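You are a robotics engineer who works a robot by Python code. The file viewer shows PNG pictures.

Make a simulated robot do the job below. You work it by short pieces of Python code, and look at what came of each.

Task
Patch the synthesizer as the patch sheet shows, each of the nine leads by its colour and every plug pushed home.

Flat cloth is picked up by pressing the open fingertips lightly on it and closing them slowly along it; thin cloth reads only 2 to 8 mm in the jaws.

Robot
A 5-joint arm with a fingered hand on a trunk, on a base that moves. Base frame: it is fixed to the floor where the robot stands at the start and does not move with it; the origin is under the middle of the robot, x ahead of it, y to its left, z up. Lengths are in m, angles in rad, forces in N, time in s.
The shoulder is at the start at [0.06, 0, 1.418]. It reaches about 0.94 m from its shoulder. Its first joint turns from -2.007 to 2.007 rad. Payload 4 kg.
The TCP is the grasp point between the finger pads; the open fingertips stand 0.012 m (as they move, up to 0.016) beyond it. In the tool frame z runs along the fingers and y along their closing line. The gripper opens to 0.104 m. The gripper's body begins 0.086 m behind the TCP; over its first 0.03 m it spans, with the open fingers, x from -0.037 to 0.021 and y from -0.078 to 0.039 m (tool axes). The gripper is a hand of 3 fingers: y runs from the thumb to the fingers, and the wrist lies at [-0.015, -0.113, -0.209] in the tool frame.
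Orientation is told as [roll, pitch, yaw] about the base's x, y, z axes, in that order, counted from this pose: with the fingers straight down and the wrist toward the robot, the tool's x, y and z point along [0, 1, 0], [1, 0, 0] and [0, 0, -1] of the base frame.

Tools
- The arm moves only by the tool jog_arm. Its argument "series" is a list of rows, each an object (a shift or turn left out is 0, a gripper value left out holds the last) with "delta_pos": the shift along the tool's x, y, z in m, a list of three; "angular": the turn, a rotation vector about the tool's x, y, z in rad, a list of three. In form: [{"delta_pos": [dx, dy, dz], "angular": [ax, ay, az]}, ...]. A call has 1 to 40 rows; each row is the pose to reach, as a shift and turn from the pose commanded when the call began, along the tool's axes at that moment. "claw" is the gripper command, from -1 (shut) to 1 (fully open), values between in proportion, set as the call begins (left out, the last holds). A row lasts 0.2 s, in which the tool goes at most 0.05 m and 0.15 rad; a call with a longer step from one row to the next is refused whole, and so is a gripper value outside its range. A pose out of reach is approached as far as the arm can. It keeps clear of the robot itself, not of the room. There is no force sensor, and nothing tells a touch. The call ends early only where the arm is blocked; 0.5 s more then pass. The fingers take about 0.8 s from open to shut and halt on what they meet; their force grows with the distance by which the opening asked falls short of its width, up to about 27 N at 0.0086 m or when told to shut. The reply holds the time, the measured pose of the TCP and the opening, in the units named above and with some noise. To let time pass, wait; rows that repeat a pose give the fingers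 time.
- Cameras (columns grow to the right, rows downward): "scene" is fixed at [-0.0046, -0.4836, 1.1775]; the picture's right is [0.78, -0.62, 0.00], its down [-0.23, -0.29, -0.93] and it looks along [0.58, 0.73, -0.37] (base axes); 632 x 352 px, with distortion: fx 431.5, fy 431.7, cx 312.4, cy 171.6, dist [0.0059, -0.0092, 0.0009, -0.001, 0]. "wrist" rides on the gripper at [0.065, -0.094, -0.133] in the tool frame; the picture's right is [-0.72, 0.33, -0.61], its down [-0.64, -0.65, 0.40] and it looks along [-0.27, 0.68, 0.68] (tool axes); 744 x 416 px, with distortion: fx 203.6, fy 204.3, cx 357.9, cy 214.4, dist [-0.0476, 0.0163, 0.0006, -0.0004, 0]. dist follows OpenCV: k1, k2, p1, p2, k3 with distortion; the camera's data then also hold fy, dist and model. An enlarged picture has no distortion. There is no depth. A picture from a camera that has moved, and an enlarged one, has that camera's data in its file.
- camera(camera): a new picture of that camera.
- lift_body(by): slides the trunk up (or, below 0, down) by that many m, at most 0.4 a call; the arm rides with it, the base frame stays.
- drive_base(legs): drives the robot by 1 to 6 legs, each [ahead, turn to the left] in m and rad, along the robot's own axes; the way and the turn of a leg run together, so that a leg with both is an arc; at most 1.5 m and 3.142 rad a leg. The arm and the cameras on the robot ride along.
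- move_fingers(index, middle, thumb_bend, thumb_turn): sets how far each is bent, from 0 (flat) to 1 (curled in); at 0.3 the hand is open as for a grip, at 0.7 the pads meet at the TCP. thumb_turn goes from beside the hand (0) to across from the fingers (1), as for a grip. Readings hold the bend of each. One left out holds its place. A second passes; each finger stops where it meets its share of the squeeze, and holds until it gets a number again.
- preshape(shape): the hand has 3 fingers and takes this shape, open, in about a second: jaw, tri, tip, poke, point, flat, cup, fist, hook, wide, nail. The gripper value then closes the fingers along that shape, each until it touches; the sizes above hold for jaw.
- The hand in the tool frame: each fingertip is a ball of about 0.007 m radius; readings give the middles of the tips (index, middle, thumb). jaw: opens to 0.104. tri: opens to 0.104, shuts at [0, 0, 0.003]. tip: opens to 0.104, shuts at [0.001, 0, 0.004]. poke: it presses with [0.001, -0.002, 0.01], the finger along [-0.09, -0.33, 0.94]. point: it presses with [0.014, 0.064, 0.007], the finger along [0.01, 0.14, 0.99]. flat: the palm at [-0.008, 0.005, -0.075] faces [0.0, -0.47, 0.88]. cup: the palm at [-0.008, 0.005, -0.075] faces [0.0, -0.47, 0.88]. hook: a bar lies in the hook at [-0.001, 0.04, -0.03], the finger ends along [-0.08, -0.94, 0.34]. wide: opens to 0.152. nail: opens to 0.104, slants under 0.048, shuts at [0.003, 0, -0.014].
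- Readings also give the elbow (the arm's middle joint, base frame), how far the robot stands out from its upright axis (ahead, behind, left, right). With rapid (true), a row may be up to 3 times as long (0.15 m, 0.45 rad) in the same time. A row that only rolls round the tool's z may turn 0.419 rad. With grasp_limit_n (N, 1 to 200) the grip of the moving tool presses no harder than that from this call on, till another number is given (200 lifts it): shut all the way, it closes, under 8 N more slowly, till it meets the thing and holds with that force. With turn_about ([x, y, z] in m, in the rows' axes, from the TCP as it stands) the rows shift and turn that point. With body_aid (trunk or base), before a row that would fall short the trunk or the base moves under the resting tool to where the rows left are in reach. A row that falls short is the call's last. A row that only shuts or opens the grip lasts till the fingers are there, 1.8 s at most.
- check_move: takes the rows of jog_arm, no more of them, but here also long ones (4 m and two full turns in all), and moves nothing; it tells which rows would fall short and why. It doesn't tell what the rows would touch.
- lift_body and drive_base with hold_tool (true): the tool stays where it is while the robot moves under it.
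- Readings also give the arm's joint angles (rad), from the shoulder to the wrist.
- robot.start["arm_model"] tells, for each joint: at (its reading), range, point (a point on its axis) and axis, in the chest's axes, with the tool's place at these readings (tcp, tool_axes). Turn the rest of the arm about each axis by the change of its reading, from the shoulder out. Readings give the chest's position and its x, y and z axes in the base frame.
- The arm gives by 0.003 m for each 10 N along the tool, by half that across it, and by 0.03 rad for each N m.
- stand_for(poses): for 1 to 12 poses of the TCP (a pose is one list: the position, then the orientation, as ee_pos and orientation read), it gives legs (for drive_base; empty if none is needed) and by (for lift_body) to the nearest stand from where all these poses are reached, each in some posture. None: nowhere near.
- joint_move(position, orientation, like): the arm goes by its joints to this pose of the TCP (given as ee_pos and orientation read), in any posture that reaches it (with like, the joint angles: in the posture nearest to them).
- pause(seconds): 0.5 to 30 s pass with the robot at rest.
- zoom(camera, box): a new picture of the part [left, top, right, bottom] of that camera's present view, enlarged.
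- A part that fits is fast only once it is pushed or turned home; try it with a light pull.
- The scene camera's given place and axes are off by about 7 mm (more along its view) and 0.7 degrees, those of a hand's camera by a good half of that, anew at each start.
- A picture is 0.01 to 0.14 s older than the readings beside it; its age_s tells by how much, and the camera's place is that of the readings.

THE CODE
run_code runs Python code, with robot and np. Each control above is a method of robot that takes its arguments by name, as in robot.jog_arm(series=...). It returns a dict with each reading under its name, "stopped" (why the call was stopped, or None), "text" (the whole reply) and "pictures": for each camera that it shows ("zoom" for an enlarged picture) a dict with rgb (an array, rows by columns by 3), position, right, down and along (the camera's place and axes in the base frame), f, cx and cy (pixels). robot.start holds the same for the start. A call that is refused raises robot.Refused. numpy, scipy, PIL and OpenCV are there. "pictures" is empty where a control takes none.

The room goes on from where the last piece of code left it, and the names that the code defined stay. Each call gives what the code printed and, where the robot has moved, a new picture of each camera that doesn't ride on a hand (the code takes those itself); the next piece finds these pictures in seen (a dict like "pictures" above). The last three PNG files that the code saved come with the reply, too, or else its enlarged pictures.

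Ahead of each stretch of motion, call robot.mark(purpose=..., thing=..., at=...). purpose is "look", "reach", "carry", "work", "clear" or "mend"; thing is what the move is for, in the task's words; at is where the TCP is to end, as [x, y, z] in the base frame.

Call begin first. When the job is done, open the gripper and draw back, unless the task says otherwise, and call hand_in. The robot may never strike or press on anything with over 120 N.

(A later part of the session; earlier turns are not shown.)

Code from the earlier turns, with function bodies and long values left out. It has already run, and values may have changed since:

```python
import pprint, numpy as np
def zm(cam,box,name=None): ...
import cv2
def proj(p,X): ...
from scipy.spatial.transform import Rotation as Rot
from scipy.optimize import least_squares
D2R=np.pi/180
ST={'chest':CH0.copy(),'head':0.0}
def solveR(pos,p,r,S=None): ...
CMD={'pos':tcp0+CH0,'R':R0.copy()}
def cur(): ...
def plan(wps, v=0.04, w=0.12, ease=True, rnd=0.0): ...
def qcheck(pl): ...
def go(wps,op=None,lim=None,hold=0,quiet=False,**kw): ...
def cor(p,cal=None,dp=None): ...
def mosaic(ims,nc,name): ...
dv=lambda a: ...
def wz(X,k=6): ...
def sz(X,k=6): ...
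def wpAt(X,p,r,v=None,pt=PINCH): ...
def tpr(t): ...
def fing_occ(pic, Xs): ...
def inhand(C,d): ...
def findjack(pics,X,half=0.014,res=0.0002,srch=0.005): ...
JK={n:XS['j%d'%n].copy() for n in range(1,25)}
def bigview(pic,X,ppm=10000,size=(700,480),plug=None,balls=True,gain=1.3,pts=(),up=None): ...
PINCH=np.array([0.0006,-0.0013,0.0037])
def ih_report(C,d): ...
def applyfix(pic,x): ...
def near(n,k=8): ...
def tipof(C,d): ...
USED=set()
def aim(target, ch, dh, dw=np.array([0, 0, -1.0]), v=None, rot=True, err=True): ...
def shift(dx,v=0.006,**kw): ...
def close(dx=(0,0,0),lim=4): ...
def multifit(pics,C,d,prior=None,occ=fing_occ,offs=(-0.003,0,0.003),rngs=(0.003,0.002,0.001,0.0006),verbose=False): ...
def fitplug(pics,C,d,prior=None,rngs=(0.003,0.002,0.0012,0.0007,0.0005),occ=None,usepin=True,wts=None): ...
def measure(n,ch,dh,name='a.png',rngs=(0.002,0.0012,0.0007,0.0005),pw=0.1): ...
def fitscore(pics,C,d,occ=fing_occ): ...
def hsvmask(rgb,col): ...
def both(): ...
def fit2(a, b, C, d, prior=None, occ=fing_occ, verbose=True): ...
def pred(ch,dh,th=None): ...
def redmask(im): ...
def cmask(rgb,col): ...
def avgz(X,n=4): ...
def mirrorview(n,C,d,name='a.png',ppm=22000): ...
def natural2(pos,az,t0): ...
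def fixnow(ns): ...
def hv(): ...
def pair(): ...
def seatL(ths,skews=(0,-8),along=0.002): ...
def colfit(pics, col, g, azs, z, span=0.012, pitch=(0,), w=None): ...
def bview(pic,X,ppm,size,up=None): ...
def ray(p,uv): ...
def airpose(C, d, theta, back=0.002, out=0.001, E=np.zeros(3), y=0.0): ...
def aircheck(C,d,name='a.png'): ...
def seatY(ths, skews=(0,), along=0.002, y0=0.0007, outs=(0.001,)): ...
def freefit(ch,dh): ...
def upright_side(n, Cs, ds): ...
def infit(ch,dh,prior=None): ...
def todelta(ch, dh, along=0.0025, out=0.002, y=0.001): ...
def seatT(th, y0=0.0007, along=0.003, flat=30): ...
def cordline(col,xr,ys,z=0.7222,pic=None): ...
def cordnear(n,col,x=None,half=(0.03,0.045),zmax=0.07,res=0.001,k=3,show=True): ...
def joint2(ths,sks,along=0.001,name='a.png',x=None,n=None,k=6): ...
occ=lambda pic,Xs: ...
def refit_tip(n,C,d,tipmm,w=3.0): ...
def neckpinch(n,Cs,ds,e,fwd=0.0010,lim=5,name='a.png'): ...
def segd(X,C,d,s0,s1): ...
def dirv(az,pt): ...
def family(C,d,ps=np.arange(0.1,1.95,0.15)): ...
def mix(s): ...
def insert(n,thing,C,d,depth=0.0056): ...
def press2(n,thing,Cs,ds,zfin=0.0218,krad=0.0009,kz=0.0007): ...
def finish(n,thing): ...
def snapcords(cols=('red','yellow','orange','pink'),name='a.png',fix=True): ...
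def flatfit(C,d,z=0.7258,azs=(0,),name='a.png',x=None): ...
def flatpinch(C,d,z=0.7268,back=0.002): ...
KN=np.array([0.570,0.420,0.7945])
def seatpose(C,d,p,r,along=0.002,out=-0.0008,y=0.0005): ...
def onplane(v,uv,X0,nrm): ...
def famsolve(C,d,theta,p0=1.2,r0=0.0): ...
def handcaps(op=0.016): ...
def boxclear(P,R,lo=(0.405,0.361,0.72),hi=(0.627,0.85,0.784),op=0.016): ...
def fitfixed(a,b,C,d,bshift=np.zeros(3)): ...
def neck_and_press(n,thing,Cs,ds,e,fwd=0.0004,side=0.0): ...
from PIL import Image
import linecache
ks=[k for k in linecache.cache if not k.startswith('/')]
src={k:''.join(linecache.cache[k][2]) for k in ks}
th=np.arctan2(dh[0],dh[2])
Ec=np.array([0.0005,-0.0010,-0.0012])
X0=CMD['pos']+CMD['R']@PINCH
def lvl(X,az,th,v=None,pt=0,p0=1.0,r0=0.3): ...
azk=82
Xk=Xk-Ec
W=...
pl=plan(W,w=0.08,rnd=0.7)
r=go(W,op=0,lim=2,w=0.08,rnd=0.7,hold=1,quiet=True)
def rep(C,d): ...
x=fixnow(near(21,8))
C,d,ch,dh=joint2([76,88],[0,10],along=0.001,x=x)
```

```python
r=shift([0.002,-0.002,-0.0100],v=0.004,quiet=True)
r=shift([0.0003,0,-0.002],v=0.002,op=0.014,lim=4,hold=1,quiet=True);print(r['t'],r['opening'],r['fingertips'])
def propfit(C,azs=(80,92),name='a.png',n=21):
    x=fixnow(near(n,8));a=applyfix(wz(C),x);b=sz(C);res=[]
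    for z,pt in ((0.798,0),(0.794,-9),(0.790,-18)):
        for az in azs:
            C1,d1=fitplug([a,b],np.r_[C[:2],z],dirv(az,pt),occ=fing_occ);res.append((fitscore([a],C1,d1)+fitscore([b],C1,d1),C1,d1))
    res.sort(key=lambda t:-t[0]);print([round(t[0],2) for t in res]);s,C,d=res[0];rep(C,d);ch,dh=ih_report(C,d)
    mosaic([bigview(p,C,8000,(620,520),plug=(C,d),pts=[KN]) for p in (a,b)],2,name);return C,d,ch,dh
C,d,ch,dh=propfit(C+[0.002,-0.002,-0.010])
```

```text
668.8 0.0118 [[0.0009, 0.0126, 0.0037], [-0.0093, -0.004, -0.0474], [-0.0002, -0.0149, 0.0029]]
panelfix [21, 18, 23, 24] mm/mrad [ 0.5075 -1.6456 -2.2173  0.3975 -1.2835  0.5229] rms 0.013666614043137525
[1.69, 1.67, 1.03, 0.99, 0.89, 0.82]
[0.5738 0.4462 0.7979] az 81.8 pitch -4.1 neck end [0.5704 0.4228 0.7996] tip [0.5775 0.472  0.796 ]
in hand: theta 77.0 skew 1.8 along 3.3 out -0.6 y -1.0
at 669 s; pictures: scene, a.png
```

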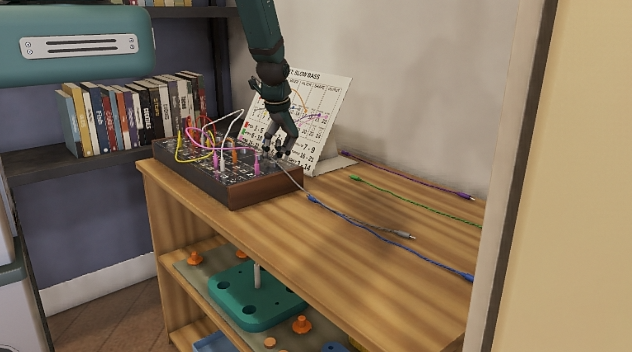

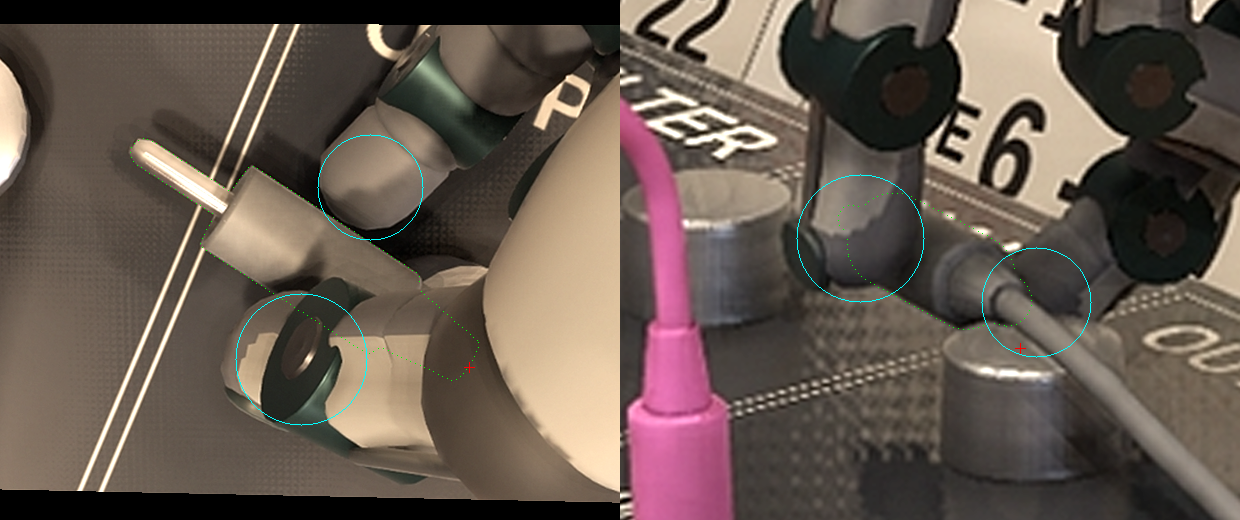

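```python
for tt in (40,44,47): seatpose(C,d,*tpr(tt*D2R))
W=[]
for th_ in (68,60,52):
    p_,r_=famsolve(C,d,th_*D2R,1.0,0.8);W.append(seatpose(C,d,p_,r_,along=0.0025,out=-0.0006,y=0.0))
W.append(seatpose(C,d,*tpr(44*D2R),y=0.0))
for w_ in W:
    R=solveR(*w_[:3])[0];print(np.round(w_[0],4),np.round(w_[1:3],2),'y',np.round(R[:,1],2),'z',np.round(R[:,2],2),'cam',np.round(w_[0]+R@np.array([0.065,-0.094,-0.133]),3),boxclear(w_[0],R).min())
robot.mark(purpose='reach',thing='grey lead, left plug, steeper grip',at=[float(v) for v in W[-1][0]])
r=go(W,op=0.016,lim=4,v=0.005,w=0.09,hold=1,quiet=True);print(r['t'],r['opening'],r['fingertips'])
C,d,ch,dh=propfit(C)
```

```text
planned theta 46.1 skew -3.8
planned theta 42.1 skew -6.0
planned theta 39.0 skew -7.5
planned theta 68.2 skew 0.1
planned theta 60.2 skew 0.2
planned theta 52.2 skew 0.2
planned theta 42.1 skew -6.0
[0.5758 0.4428 0.8014] [1.17 0.81] y [ 0.93 -0.17 -0.34] z [-0.26  0.35 -0.9 ] cam [0.541 0.471 0.971] 1.3
[0.5754 0.4424 0.8014] [0.96 0.84] y [ 0.97 -0.16 -0.19] z [-0.1   0.46 -0.88] cam [0.512 0.454 0.965] 3.8
[0.5749 0.4421 0.8014] [0.73 0.84] y [ 0.99 -0.15 -0.  ] z [ 0.08  0.55 -0.83] cam [0.479 0.436 0.948] 6.4
[0.5745 0.4421 0.8006] [0.61 1.01] y [ 0.97 -0.26 -0.  ] z [ 0.18  0.67 -0.72] cam [0.472 0.422 0.941] 6.0
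671.5 0.0132 [[0.0008, 0.0151, 0.004], [-0.0093, -0.004, -0.0474], [0.0001, -0.0155, 0.0029]]
panelfix [21, 18] mm/mrad [-0.3073 -0.0956 -1.9438 -0.4622 -0.4196  0.6497] rms 0.030454616352113762
[1.64, 1.64, 1.64, 1.63, 0.66, 0.61]
[0.5732 0.4462 0.799 ] az 84.4 pitch -0.7 neck end [0.5709 0.4226 0.7993] tip [0.5758 0.4723 0.7987]
in hand: theta 45.3 skew -9.5 along 1.7 out -1.1 y -1.3
at 672 s; pictures: scene, a.png
```

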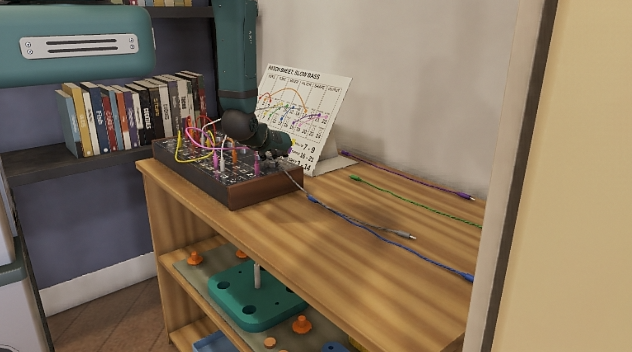

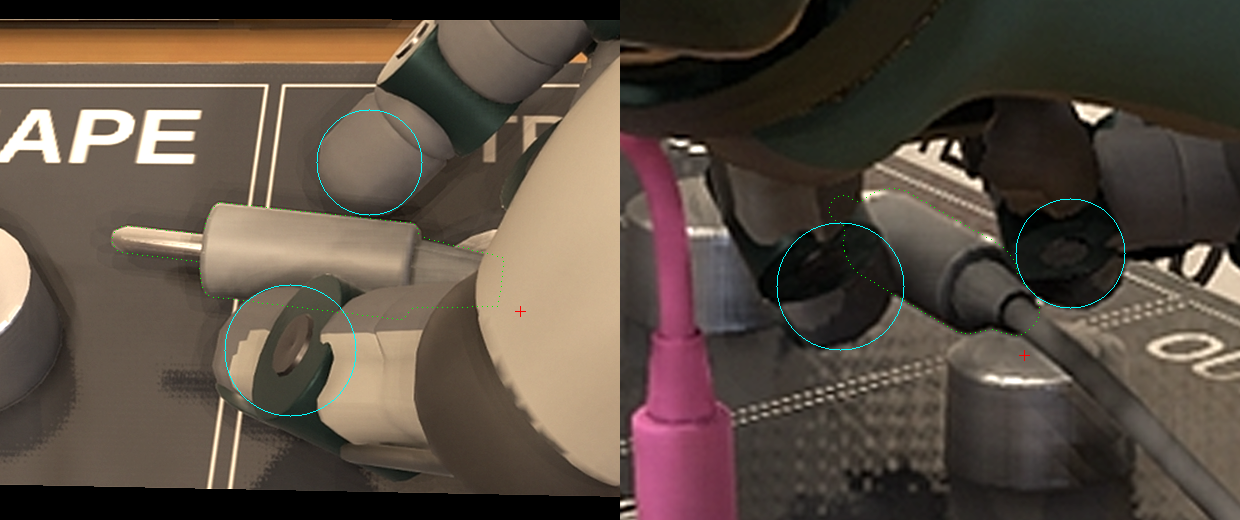

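```python
r=close(dx=-0.0008*CMD['R'][:,1],lim=2)
x=fixnow(near(21,8));a=applyfix(wz(C),x);b=sz(C)
C,d=multifit([a,b],C,d);rep(C,d);print(fitscore([a],C,d),fitscore([b],C,d));ch,dh=ih_report(C,d)
mosaic([bigview(p,C,8000,(620,520),plug=(C,d)) for p in (a,b)],2,'a.png')
zs=cor(robot.zoom(camera='scene',box=[120,100,280,200])['pictures']['zoom'])
cam=np.array([0.4715,0.528,0.984])+solveR(np.array([0.47,0.53,0.985]),0.92,0.0)[0]@np.array([0.065,-0.094,-0.133]);print(cam)
poly=np.array([(0.455,0.473),(0.465,0.472),(0.50,0.469),(0.53,0.472),(0.57,0.488),(0.61,0.494),(0.65,0.515),(0.68,0.55)])
polyL=np.array([(0.515,0.713),(0.535,0.733),(0.56,0.727),(0.60,0.705),(0.63,0.69),(0.66,0.665),(0.69,0.62)])
def dens(p): return np.vstack([np.linspace(p[i],p[i+1],30) for i in range(len(p)-1)])
def hit(uv,pl):
    o,dd=ray(zs,uv);s=np.linspace(0.9,1.6,1400);X=o+np.outer(s,dd/np.linalg.norm(dd));Y=cam+(X-cam)*((0.7801-cam[2])/(X[:,2]-cam[2]))[:,None]
    D=np.linalg.norm(Y[:,None,:2]-dens(pl)[None],axis=2).min(1);i=D.argmin();return X[i],D[i]
WH=[]
for uv in [(395,195),(394,170),(402,135),(412,115),(428,85),(448,62),(467,38)]: X,e=hit(uv,poly);WH.append(X);print(np.round(X,3),round(e,4))
for uv in [(440,38),(400,55),(365,72),(335,92),(327,115)]: X,e=hit(uv,polyL);WH.append(X);print(np.round(X,3),round(e,4))
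WH=np.array(WH)
```

```text
t 672.6 stopped None open 0.0064 bend [0.66, 0.95, 0.66, 1.0] chest [0.0422, 0.1534, 1.2807]
 cmd [0.5738 0.4423 0.8006] meas [0.5744 0.4433 0.8016] err mm [0.6182 1.0687 0.9558] rot mrad [ 0.2262  0.6657 -1.9022] ee-meas [-1.4883  0.8724  0.1072]
 tips [[0.0004, 0.0097, 0.0044], [-0.0089, -0.0035, -0.05], [0.0004, -0.0126, 0.0038]]
panelfix [21, 18] mm/mrad [-0.0945 -1.4201 -1.7874 -0.4121 -0.4036  0.5305] rms 0.02146773579275062
[0.5733 0.4467 0.7993] az 83.8 pitch 0.1 neck end [0.5707 0.4231 0.7993] tip [0.5761 0.4727 0.7994]
0.7415726620820339 0.7826306632833545
in hand: theta 46.1 skew -8.8 along 1.4 out -1.8 y -0.7
[0.3583 0.5085 1.1165]
[0.456 0.476 0.819] 0.0004
[0.458 0.478 0.837] 0.0004
[0.467 0.479 0.861] 0.0
[0.477 0.481 0.874] 0.0002
[0.497 0.493 0.89 ] 0.0004
[0.518 0.499 0.903] 0.0002
[0.552 0.529 0.91 ] 0.0002
[0.565 0.598 0.896] 0.0004
[0.549 0.64  0.876] 0.0003
[0.53  0.666 0.859] 0.0004
[0.513 0.691 0.84 ] 0.0004
[0.507 0.7   0.818] 0.0001
at 673 s; pictures: scene, a.png
```

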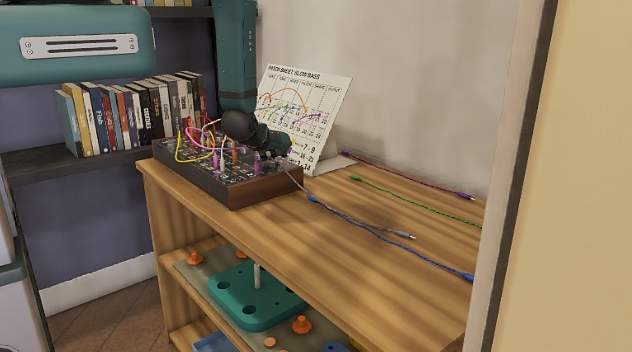

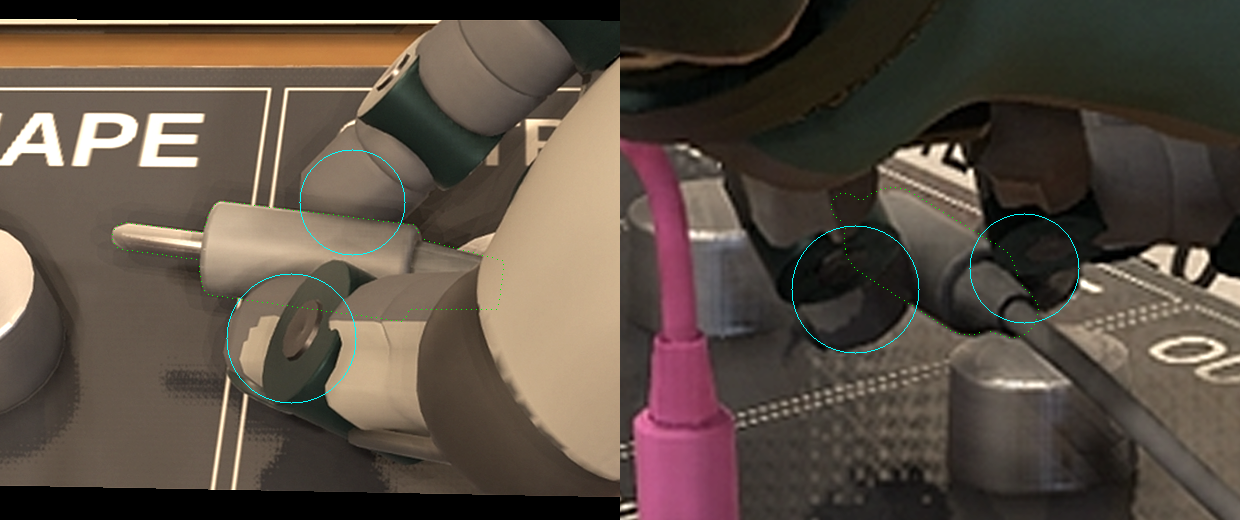

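```python
WHd=dens(WH)
def hclear(P,R,pts,op=0.012):
    out=[]
    for a_,b_,rad in handcaps(op):
        X=P+(a_+np.outer(np.linspace(0,1,8),b_-a_))@R.T;out.append(np.linalg.norm(X[:,None]-pts[None],axis=2).min()-rad)
    return min(out)*1e3
def pclear(P,R,ch,dh,pts):
    X=P+(ch+np.outer(np.linspace(-0.024,0.026,11),dh))@R.T;return (np.linalg.norm(X[:,None]-pts[None],axis=2).min()-0.006)*1e3
X0=CMD['pos']+CMD['R']@PINCH;t0=44*D2R;t1=-48*D2R
pts=[(X0+[0,0.001,0.010],44,0.008),([0.572,0.447,0.835],32,0.02),([0.565,0.448,0.865],18,0.02),([0.548,0.452,0.897],3,0.02),([0.522,0.470,0.925],-12,0.022),([0.497,0.505,0.932],-27,0.022),([0.488,0.543,0.922],-41,0.022),([0.488,0.552,0.89],-48,0.02),([0.490,0.551,0.862],-48,0.014)]
W=[];last=(X0,44)
for X,tt,v in pts:
    X=np.array(X,float);n_=max(1,int(np.ceil(abs(tt-last[1])/5)))
    for s in np.linspace(0,1,n_+1)[1:]: W.append(wpAt(last[0]+(X-last[0])*s,*tpr((last[1]+(tt-last[1])*s)*D2R),v))
    last=(X,tt)
pl=plan(W,v=0.03,w=0.11,rnd=0.7);print(len(pl),qcheck(pl))
for a_ in pl[::2]: print(np.round(a_[0],3),'pin',np.round(a_[1]@dh,2),'hand-white %.0f plug-white %.0f'%(hclear(a_[0],a_[1],WHd),pclear(a_[0],a_[1],ch,dh,WHd)),'cam',np.round(a_[0]+a_[1]@np.array([0.065,-0.094,-0.133]),3))
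for th_ in (44,50):
  for sk in (0,-8):
    d_=np.array([np.sin(th_*D2R),np.tan(sk*D2R),np.cos(th_*D2R)]);d_/=np.linalg.norm(d_)
    w_=aim(JK[14]+[0,0,0.003],PINCH+0.002*d_,d_,err=False);R=solveR(*w_)[0];cam=w_[0]+R@np.array([0.065,-0.094,-0.133]);u=JK[14]+[0,0,0.005]-cam
    print(th_,sk,np.round(w_[1:],2),'y',np.round(R[:,1],2),'z',np.round(R[:,2],2),'cam',np.round(cam,3),'line at 19',np.round(cam+u*(0.4513-cam[0])/u[0],4))
```

```text
28 []
[0.574 0.443 0.804] pin [0.11 0.99 0.  ] hand-white 84 plug-white 111 cam [0.471 0.423 0.944]
[0.573 0.444 0.823] pin [ 0.05  0.99 -0.09] hand-white 77 plug-white 96 cam [0.474 0.431 0.967]
[0.571 0.445 0.845] pin [-0.08  0.96 -0.26] hand-white 68 plug-white 79 cam [0.476 0.445 0.993]
[0.566 0.447 0.864] pin [-0.23  0.89 -0.4 ] hand-white 59 plug-white 64 cam [0.471 0.454 1.011]
[0.559 0.449 0.881] pin [-0.36  0.77 -0.52] hand-white 51 plug-white 49 cam [0.459 0.459 1.025]
[0.551 0.451 0.896] pin [-0.46  0.63 -0.62] hand-white 48 plug-white 36 cam [0.443 0.459 1.034]
[0.54  0.458 0.909] pin [-0.53  0.47 -0.71] hand-white 39 plug-white 25 cam [0.424 0.459 1.04 ]
[0.529 0.466 0.922] pin [-0.54  0.31 -0.78] hand-white 27 plug-white 16 cam [0.403 0.455 1.044]
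[0.517 0.477 0.93 ] pin [-0.51  0.15 -0.85] hand-white 20 plug-white 12 cam [0.384 0.451 1.042]
[0.504 0.494 0.933] pin [-0.43  0.02 -0.9 ] hand-white 21 plug-white 11 cam [0.367 0.449 1.032]
[0.494 0.513 0.933] pin [-0.31 -0.09 -0.95] hand-white 29 plug-white 19 cam [0.354 0.448 1.017]
[0.488 0.536 0.927] pin [-0.15 -0.14 -0.98] hand-white 35 plug-white 34 cam [0.348 0.451 0.991]
[0.485 0.55  0.898] pin [ 0.01 -0.15 -0.99] hand-white 38 plug-white 49 cam [0.348 0.45  0.943]
[0.487 0.551 0.87 ] pin [ 0.04 -0.15 -0.99] hand-white 36 plug-white 54 cam [0.35  0.449 0.91 ]
44 0 [ 0.61 -1.01] y [0. 1. 0.] z [ 0.69 -0.   -0.72] cam [0.364 0.456 0.865] line at 19 [0.4513 0.5129 0.8158]
44 -8 [ 0.51 -0.91] y [0.07 0.99 0.14] z [ 0.7   0.05 -0.71] cam [0.358 0.459 0.851] line at 19 [0.4513 0.5153 0.8096]
50 0 [ 0.54 -1.1 ] y [-0.05  1.    0.  ] z [ 0.77  0.04 -0.64] cam [0.364 0.449 0.85 ] line at 19 [0.4513 0.5098 0.8101]
50 -8 [ 0.44 -0.99] y [0.01 0.99 0.14] z [ 0.77  0.08 -0.64] cam [0.359 0.452 0.837] line at 19 [0.4513 0.5127 0.8042]
at 673 s; pictures: none, as the robot has not moved
```

```python
robot.mark(purpose='carry',thing='grey lead, left plug to jack 14',at=[float(v) for v in JK[14]+[0,0,0.045]])
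r=go(W,op=0,lim=5,v=0.03,w=0.11,rnd=0.7,hold=1,quiet=True);print(r['t'],r['opening'],r['fingertips'])
Image.fromarray(robot.camera(camera='wrist')['pictures']['wrist']['rgb']).resize((1488,832),Image.LANCZOS).save('c.png')
x=fixnow(near(14,9))
C,d,ch,dh=joint2([44,54],[-8,4],along=0.002,x=x,n=14)
z=zm('scene',[120,80,340,230],'b.png')
```

```text
678.8 0.0054 [[0.0008, 0.0099, 0.0055], [-0.0086, -0.0018, -0.0563], [-0.0005, -0.0121, 0.003]]
panelfix [13, 16, 15, 10, 18] mm/mrad [ 2.2322 -1.4139 -1.5751 -0.7405  0.8954 -2.2384] rms 0.04469828836957204
scores [1.18, 1.03, 0.93, 0.9] d [-0.0494 -0.1322 -0.99  ] in hand: theta 51.1 skew -7.3 along 2.0 out -1.0 y 0.2
tip-jack [-16.2493  -2.5967  52.8274]
at 679 s; pictures: scene, c.png, a.png, b.png
```

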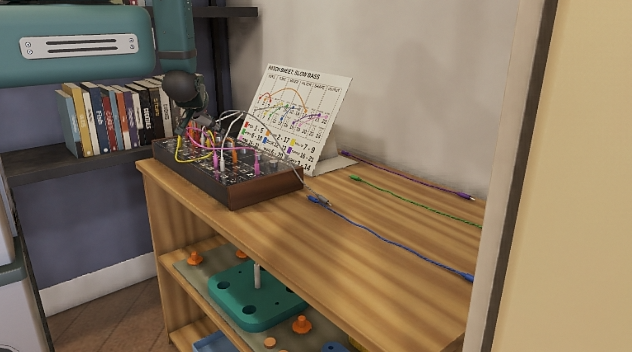

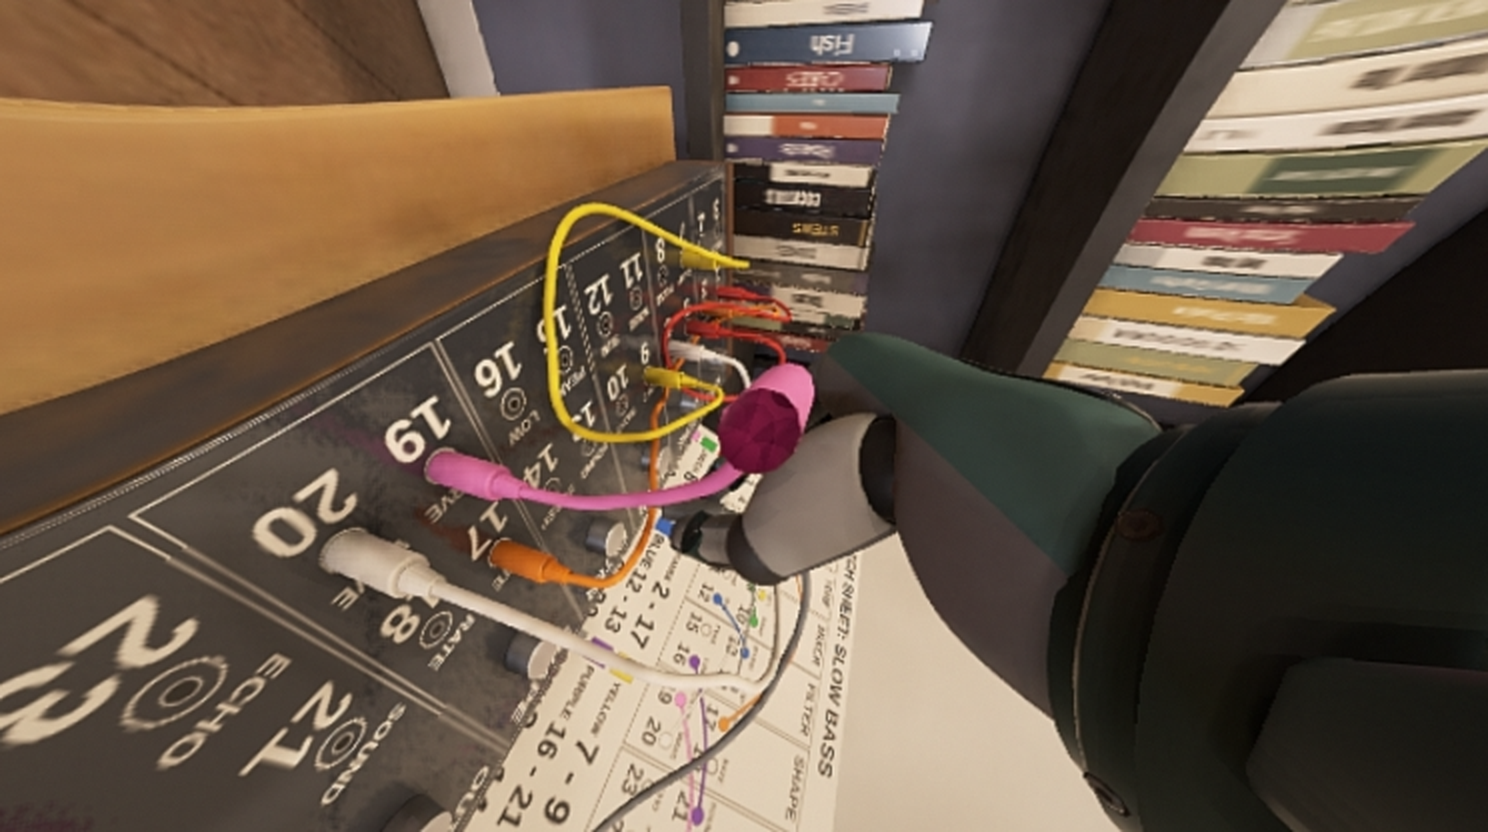

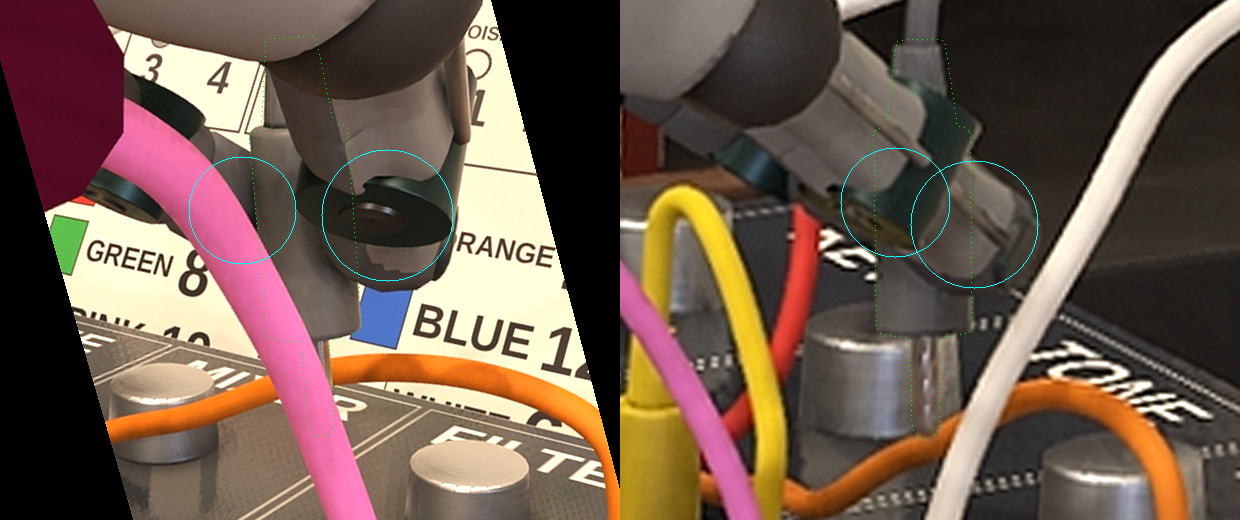

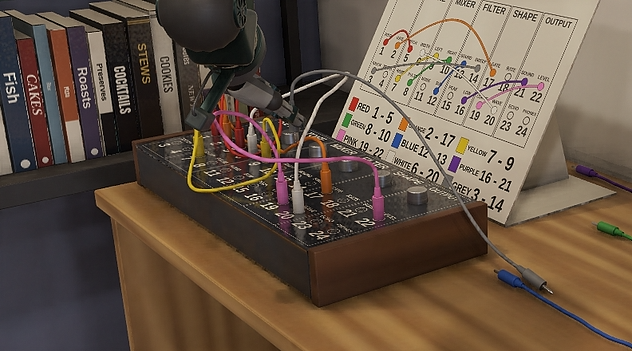

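```python
W=[aim(JK[14]+[-0.015,0,0.022],ch,dh,v=0.014),aim(JK[14]+[-0.011,0,0.009],ch,dh,v=0.010),aim(JK[14]+[0,0,0.0035],ch,dh,v=0.006)]
for w_ in W:
    R=solveR(*w_[:3])[0];print(np.round(w_[0],4),np.round(w_[1:3],2),'cam',np.round(w_[0]+R@np.array([0.065,-0.094,-0.133]),3),boxclear(w_[0],R,op=0.012).min())
r=go(W,w=0.08,hold=1,rnd=0.6,quiet=True);print(r['t'],r['opening'],r['fingertips'])
Image.fromarray(robot.camera(camera='wrist')['pictures']['wrist']['rgb']).resize((1488,832),Image.LANCZOS).save('c.png')
C,d,ch,dh=measure(14,ch,dh)
```

```text
[0.4869 0.5497 0.834 ] [ 0.43 -1.02] cam [0.345 0.448 0.854] 38.1
[0.4909 0.5497 0.821 ] [ 0.43 -1.02] cam [0.349 0.449 0.841] 25.1
[0.5019 0.5497 0.8155] [ 0.43 -1.02] cam [0.358 0.451 0.836] 19.6
680.7 0.0061 [[0.0002, 0.0087, 0.0036], [-0.0086, -0.0018, -0.0563], [0.0001, -0.0124, 0.0026]]
panelfix [13, 16, 15, 10, 18, 12, 11] mm/mrad [ 2.54   -1.1447 -0.824  -1.1581 -0.1339 -1.2701] rms 0.036339688190399684
cands [(1.18, [2.0, 2.5, 4.8]), (1.17, [1.1, 0.3, 4.8]), (1.17, [2.0, 2.5, 4.8]), (1.17, [2.0, 2.5, 4.8]), (0.75, [-4.7, -1.5, 5.3])]
tip-jack mm [1.984  2.5173 4.7746] d [ 0.117   0.1548 -0.981 ] score 0.40 0.78 true-cmd [ 2.1292 -1.2571 -0.2238]
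in hand: theta 44.3 skew 1.5 along 1.4 out -2.0 y -1.0
at 681 s; pictures: scene, c.png, a.png
```

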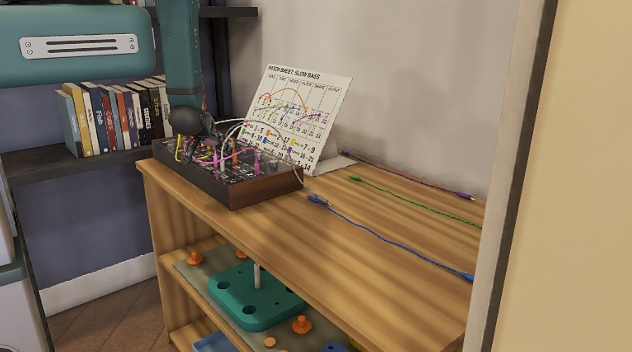

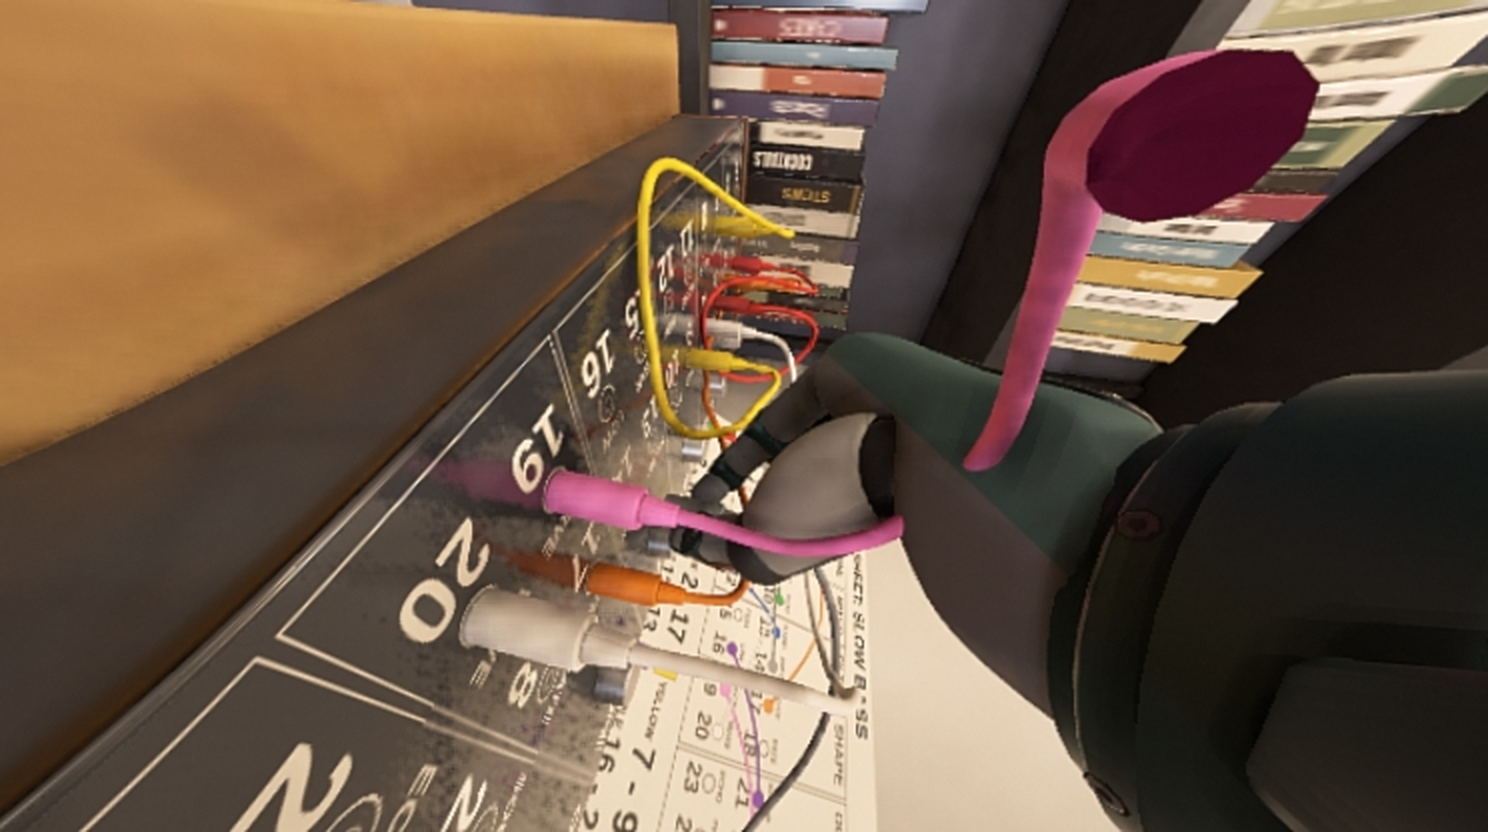

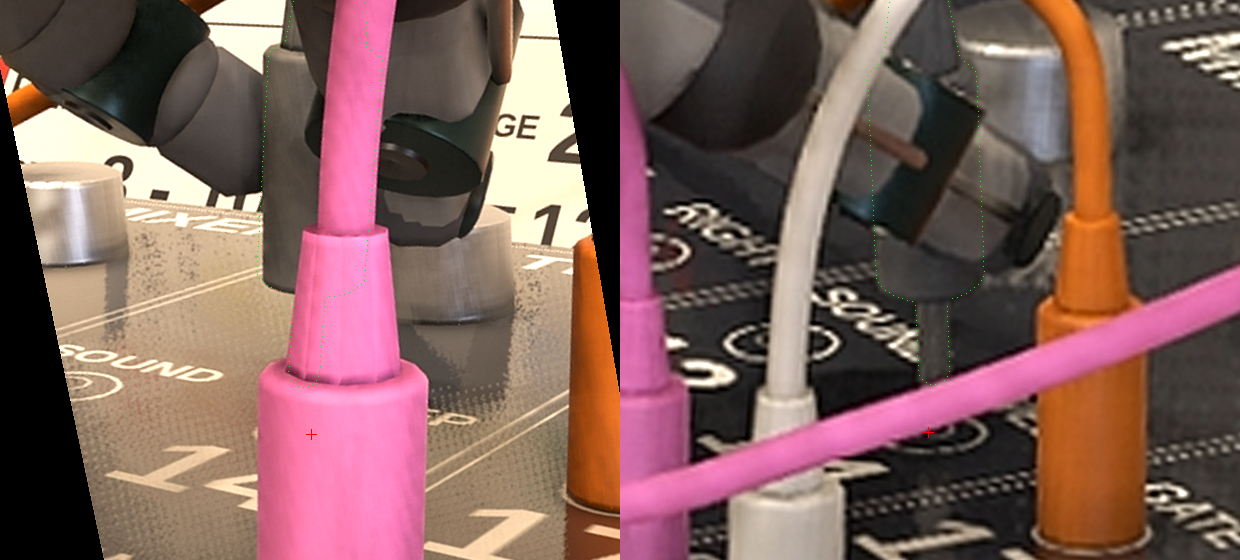

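```python
fing_occ0=globals().get('fing_occ0',fing_occ)
ST['occcols']=('pink','orange')
_mk={}
def colocc(pic,Xs):
    key=(id(pic['rgb']),ST['occcols'])
    if key not in _mk:
        m=np.zeros(pic['rgb'].shape[:2],np.uint8)
        for c in ST['occcols']: m|=hsvmask(pic['rgb'],c).astype(np.uint8)
        m=cv2.morphologyEx(m,cv2.MORPH_OPEN,np.ones((2,2),np.uint8))
        sc=pic['f']/((Xs.mean(0)-pic['position'])@pic['along']);k=int(max(2,sc*0.0009))
        if len(_mk)>40: _mk.clear()
        _mk[key]=(cv2.dilate(m,cv2.getStructuringElement(cv2.MORPH_ELLIPSE,(2*k+1,2*k+1))),pic['rgb'])
    m=_mk[key][0];uv=np.round(proj(pic,Xs)).astype(int);H,W_=m.shape
    return m[np.clip(uv[:,1],0,H-1),np.clip(uv[:,0],0,W_-1)]>0
def occ2(pic,Xs): return fing_occ0(pic,Xs)|(colocc(pic,Xs) if ST['occcols'] else False)
a,b=ST['ab'];res=[]
for lean in (-0.1,0,0.1,0.2):
    d0=np.array([0.6*lean,0.8*lean,-1]);d0/=np.linalg.norm(d0)
    C1,d1=fitplug([a,b],C,d0,occ=occ2,rngs=(0.0015,0.001,0.0006,0.0005))
    print('%.2f %.2f'%(fitscore([a],C1,d1,occ2),fitscore([b],C1,d1,occ2)),(tipof(C1,d1)-JK[14])*1e3,d1,end=' ');ih_report(C1,d1);res.append((fitscore([a],C1,d1,occ2)+fitscore([b],C1,d1,occ2),C1,d1))
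s,C,d=max(res,key=lambda t:t[0])
Xv=C+[0,0,-0.004]
mosaic([bigview(p,Xv,14000,(620,760),plug=(C,d),balls=False,pts=[JK[14]],up=[0,0,1],gain=g) for p,g in ((a,1.3),(b,2.2))],2,'a.png')
mosaic([bigview(p,Xv,14000,(620,760),balls=False,up=[0,0,1],gain=g) for p,g in ((a,1.3),(b,2.2))],2,'b.png')
```

```text
0.89 0.78 [ 0.9092 -0.0639  4.7233] [ 0.0966  0.0703 -0.9928] in hand: theta 45.5 skew -3.4 along 1.2 out -2.4 y -1.3
0.88 0.78 [1.0008 0.0485 4.7595] [ 0.1022  0.0767 -0.9918] in hand: theta 45.2 skew -3.0 along 1.2 out -2.5 y -1.3
0.88 0.78 [1.0026 0.0567 4.7571] [ 0.1026  0.0774 -0.9917] in hand: theta 45.2 skew -3.0 along 1.2 out -2.5 y -1.3
0.90 0.77 [0.9967 0.0574 4.7443] [ 0.1014  0.0768 -0.9919] in hand: theta 45.2 skew -3.0 along 1.2 out -2.5 y -1.3
at 681 s; pictures: a.png, b.png
```

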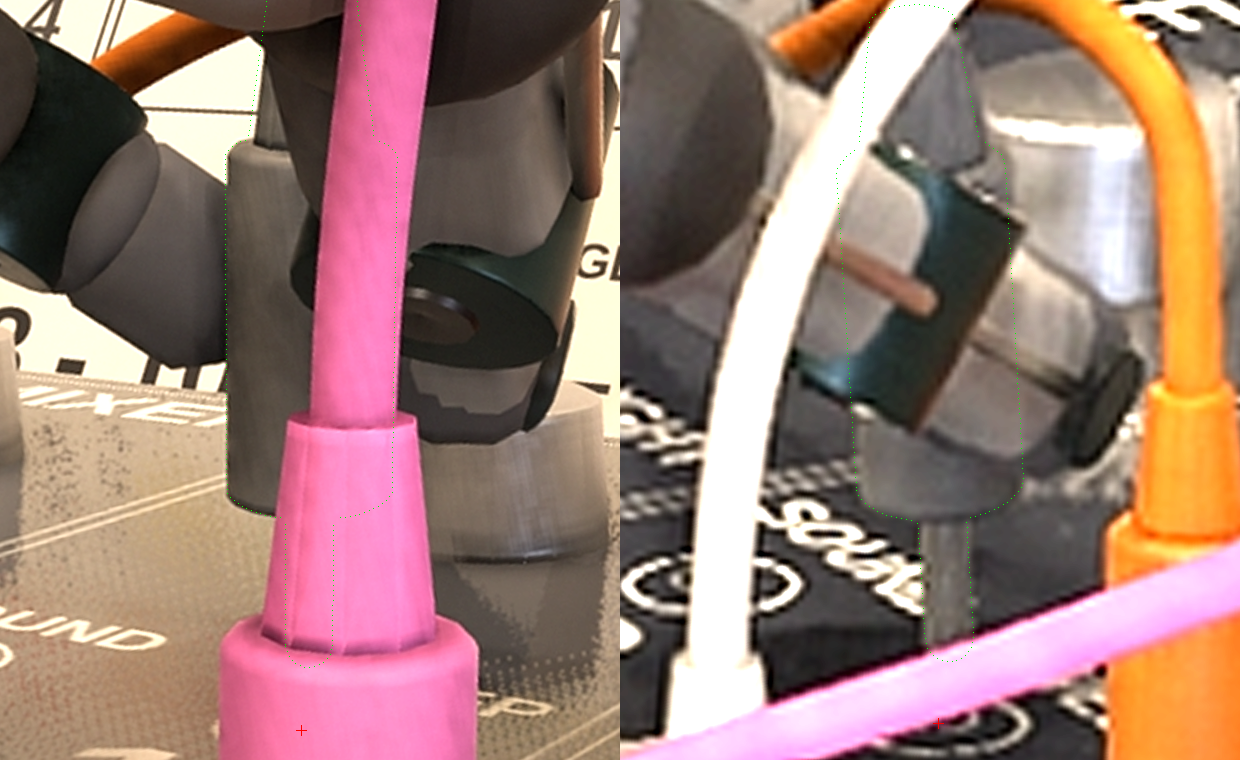

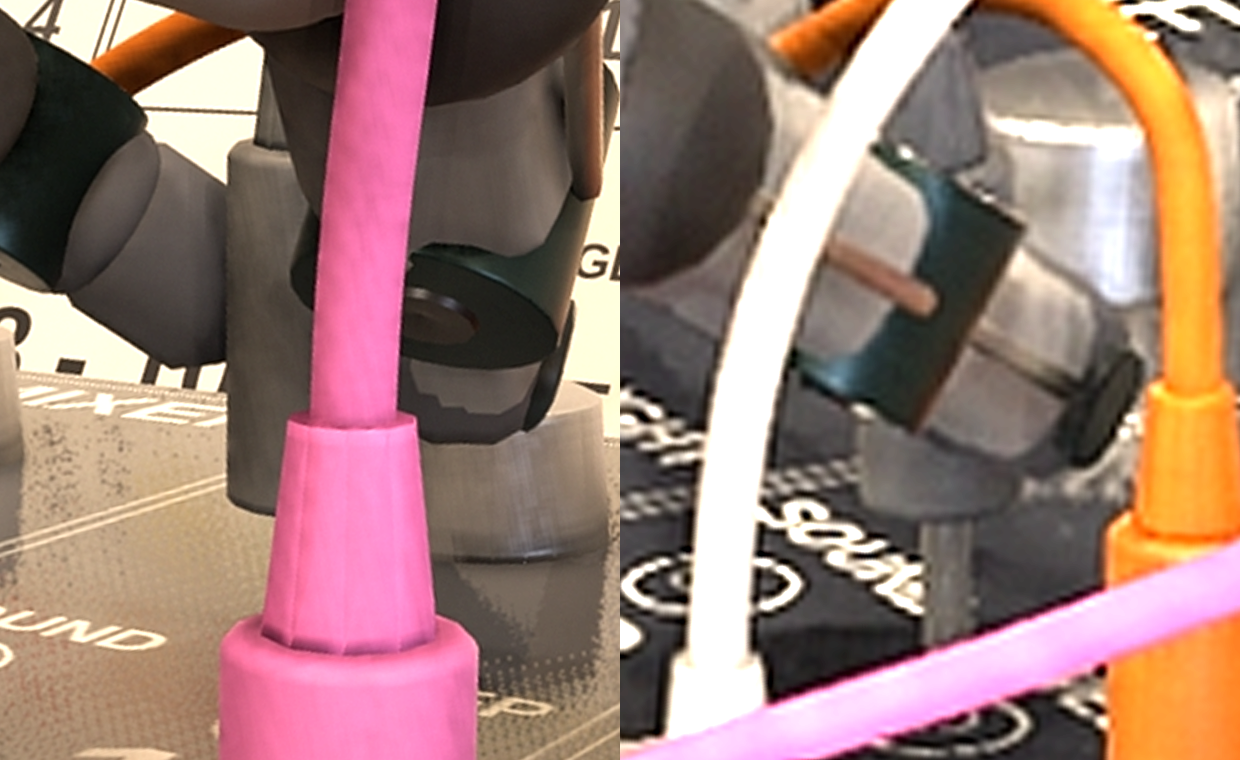

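```python
fing_occ=occ2
fitscore.__defaults__=(occ2,)
multifit.__defaults__=(None,occ2)+multifit.__defaults__[2:]
fit2.__defaults__=(None,occ2,True)
ch,dh=inhand(C,d)
dw=d*0.25+np.array([0,0,-0.75]);dw/=np.linalg.norm(dw)
r=go([aim(JK[14]+[0,0,0.0025],ch,dh,dw=dw,v=0.004)],w=0.05,hold=1,quiet=True);print(r['t'],r['opening'],r['fingertips'])
C,d,ch,dh=measure(14,ch,dh)
a,b=ST['ab'];Xv=C+[0,0,-0.006]
mosaic([bigview(p,Xv,14000,(620,760),plug=(C,d),balls=False,pts=[JK[14]],up=[0,0,1],gain=g) for p,g in ((a,1.3),(b,2.2))],2,'a.png')
```

```text
681.8 0.0061 [[0.0002, 0.0087, 0.0036], [-0.0086, -0.0018, -0.0563], [0.0001, -0.0124, 0.0026]]
panelfix: too few [(16, array([0.4499, 0.5513, 0.7801]))]
cands [(1.33, [-3.3, 2.0, 3.7]), (1.33, [-3.2, 2.0, 3.6]), (1.32, [-3.3, 2.0, 3.6]), (1.29, [-2.0, 2.9, 3.5]), (1.22, [-3.3, 2.0, 3.2])]
tip-jack mm [-3.2877  1.9988  3.6662] d [-0.0382 -0.0125 -0.9992] score 0.94 0.39 true-cmd [0.1288 1.2816 1.2681]
in hand: theta 48.9 skew -5.4 along 1.7 out -2.0 y -1.0
at 682 s; pictures: scene, a.png
```

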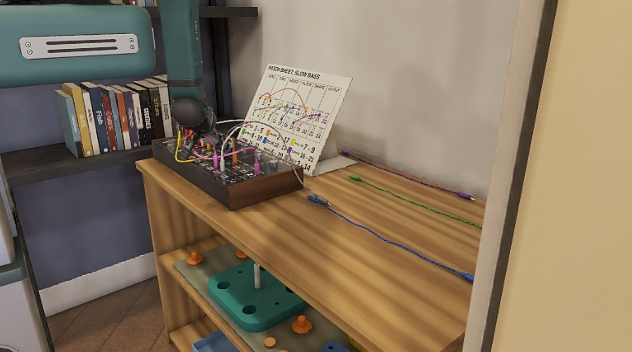

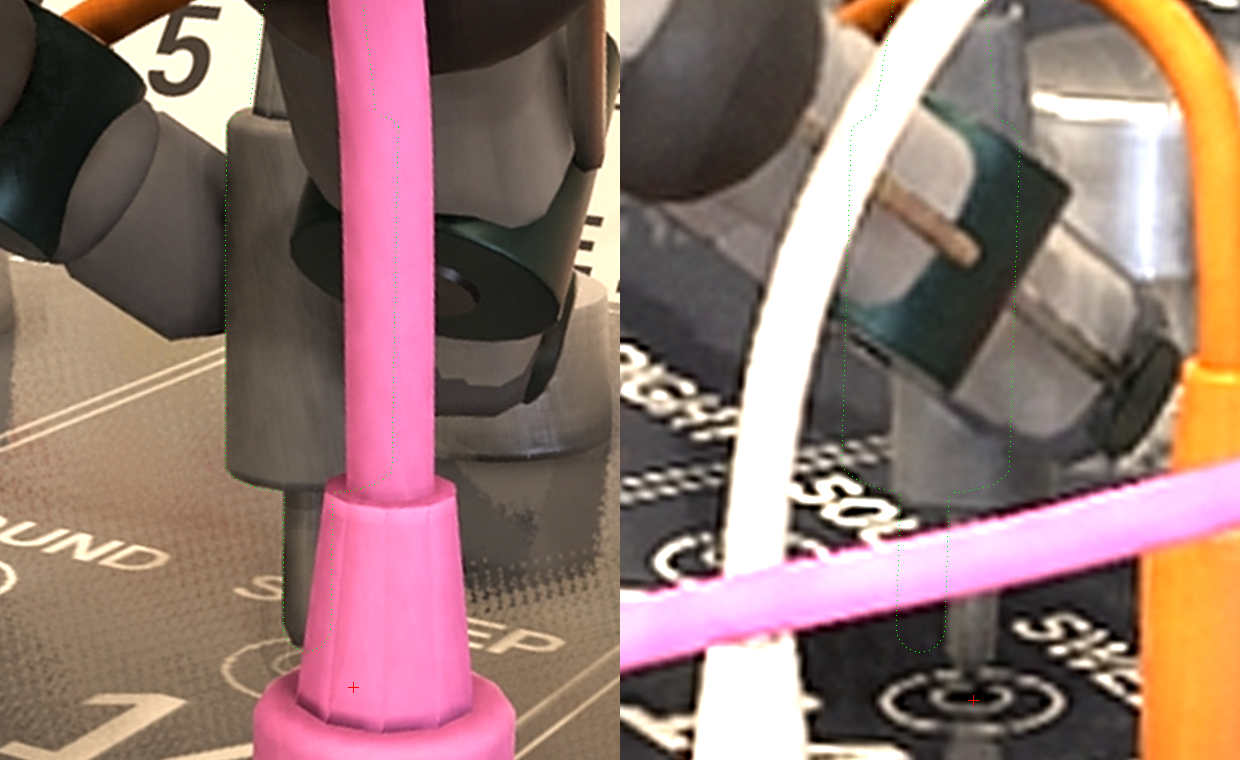

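```python
Image.fromarray(robot.camera(camera='wrist')['pictures']['wrist']['rgb']).resize((1488,832),Image.LANCZOS).save('c.png')
x=fixnow([m for m in near(14,14) if m not in USED])
```

```text
panelfix: too few [(16, array([0.4499, 0.5513, 0.7801]))]
at 682 s; pictures: c.png
```

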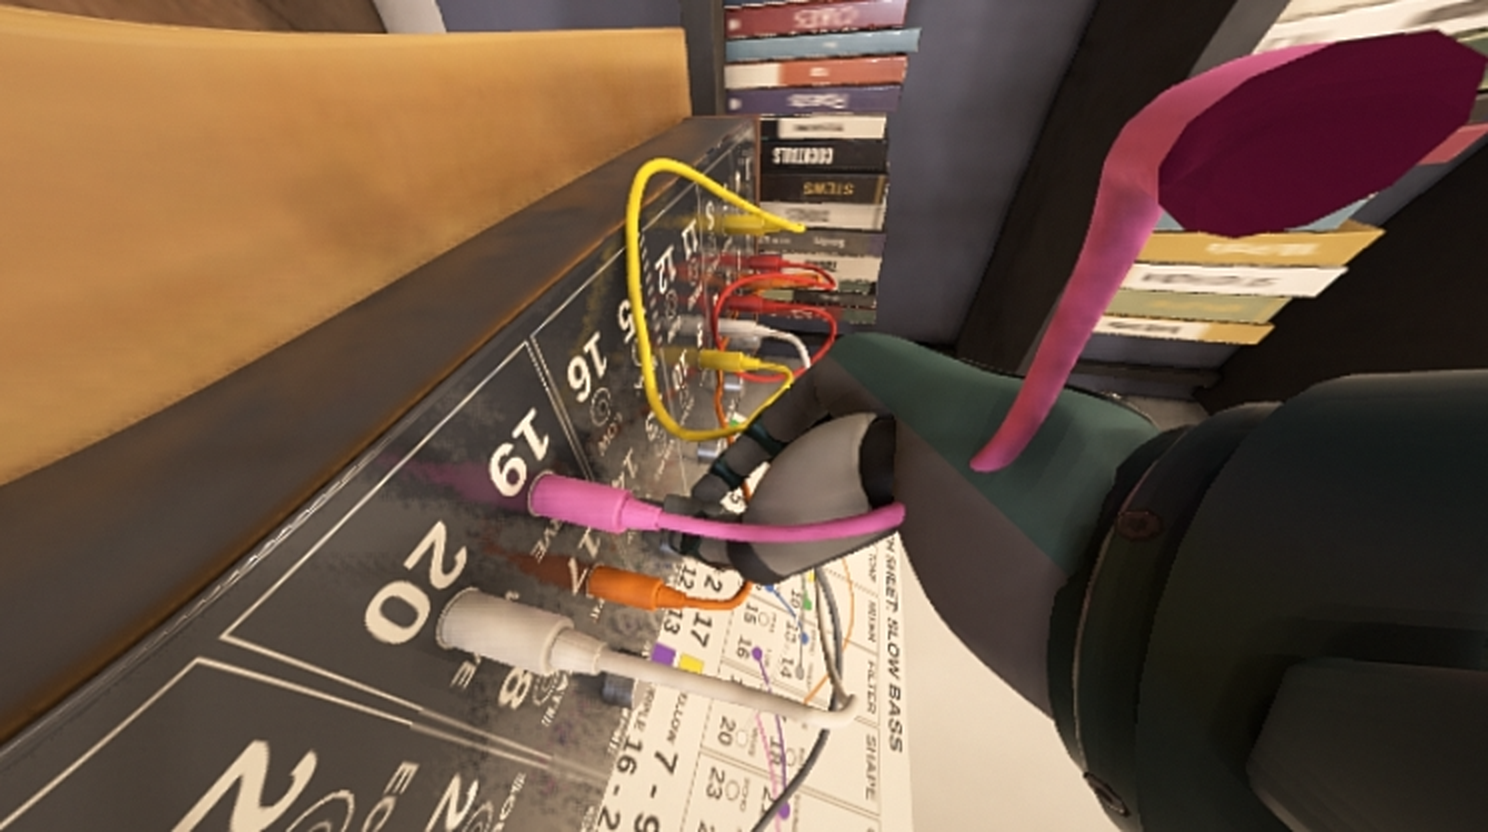

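```python
ST['fix0']=np.array([0.0016,-0.0014,-0.0015,0,0,0.])
def panelfix(pics,ns=None,thr=0.7,srch=0.006,verbose=True):
    x0=ST['fix0'];P=ST['P'];o=pics[0]['position'];pics=[dict(p,position=p['position']+x0[:3]) for p in pics];o1=o+x0[:3];ob=[]
    for n in (ns or JK):
        X,sc,im=findjack(pics,JK[n],srch=srch)
        if X is not None and sc>thr: ob.append((n,X))
    if len(ob)<1: print('panelfix: NONE');return x0.copy(),ob
    def res(x):
        Q=Rot.from_rotvec(x[3:]).as_matrix();oo=P+x[:3]+Q@(o-P);out=[]
        for n,X in ob:
            d=Q@(X-o1);d/=np.linalg.norm(d);v=JK[n]-oo;out.append((v-d*(v@d))/0.00012)
        return np.r_[np.ravel(out),(x[:3]-x0[:3])/0.0015,x[3:]/0.003]
    s=least_squares(res,x0,x_scale=0.001,loss='soft_l1',f_scale=2)
    if verbose: print('panelfix',[n for n,X in ob],'mm/mrad',s.x*1e3,'rms',np.sqrt(np.mean(res(s.x)[:-6]**2))*0.12)
    return s.x,ob
ch,dh=inhand(C,d)
C,d,ch,dh=measure(14,ch,dh)
a,b=ST['ab'];Xv=C+[0,0,-0.006]
mosaic([bigview(p,Xv,14000,(620,760),plug=(C,d),balls=False,pts=[JK[14]],up=[0,0,1],gain=g) for p,g in ((a,1.3),(b,2.2))],2,'a.png')
```

```text
panelfix [13, 16, 10, 12, 11] mm/mrad [ 2.1778 -2.3635 -1.6362 -3.6969  1.2215 -1.262 ] rms 0.029965692826512774
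cands [(1.64, [0.4, 0.6, 1.3]), (1.63, [0.4, 0.6, 1.3]), (1.63, [0.4, 0.6, 1.4]), (1.62, [0.4, 0.6, 1.5]), (1.31, [-5.9, -3.5, 2.6])]
tip-jack mm [0.3618 0.5937 1.2735] d [-0.0029  0.0085 -1.    ] score 0.82 0.82 true-cmd [ 2.3066 -1.082  -0.3681]
in hand: theta 46.8 skew -4.0 along 2.4 out -1.5 y -0.6
at 682 s; pictures: a.png
```

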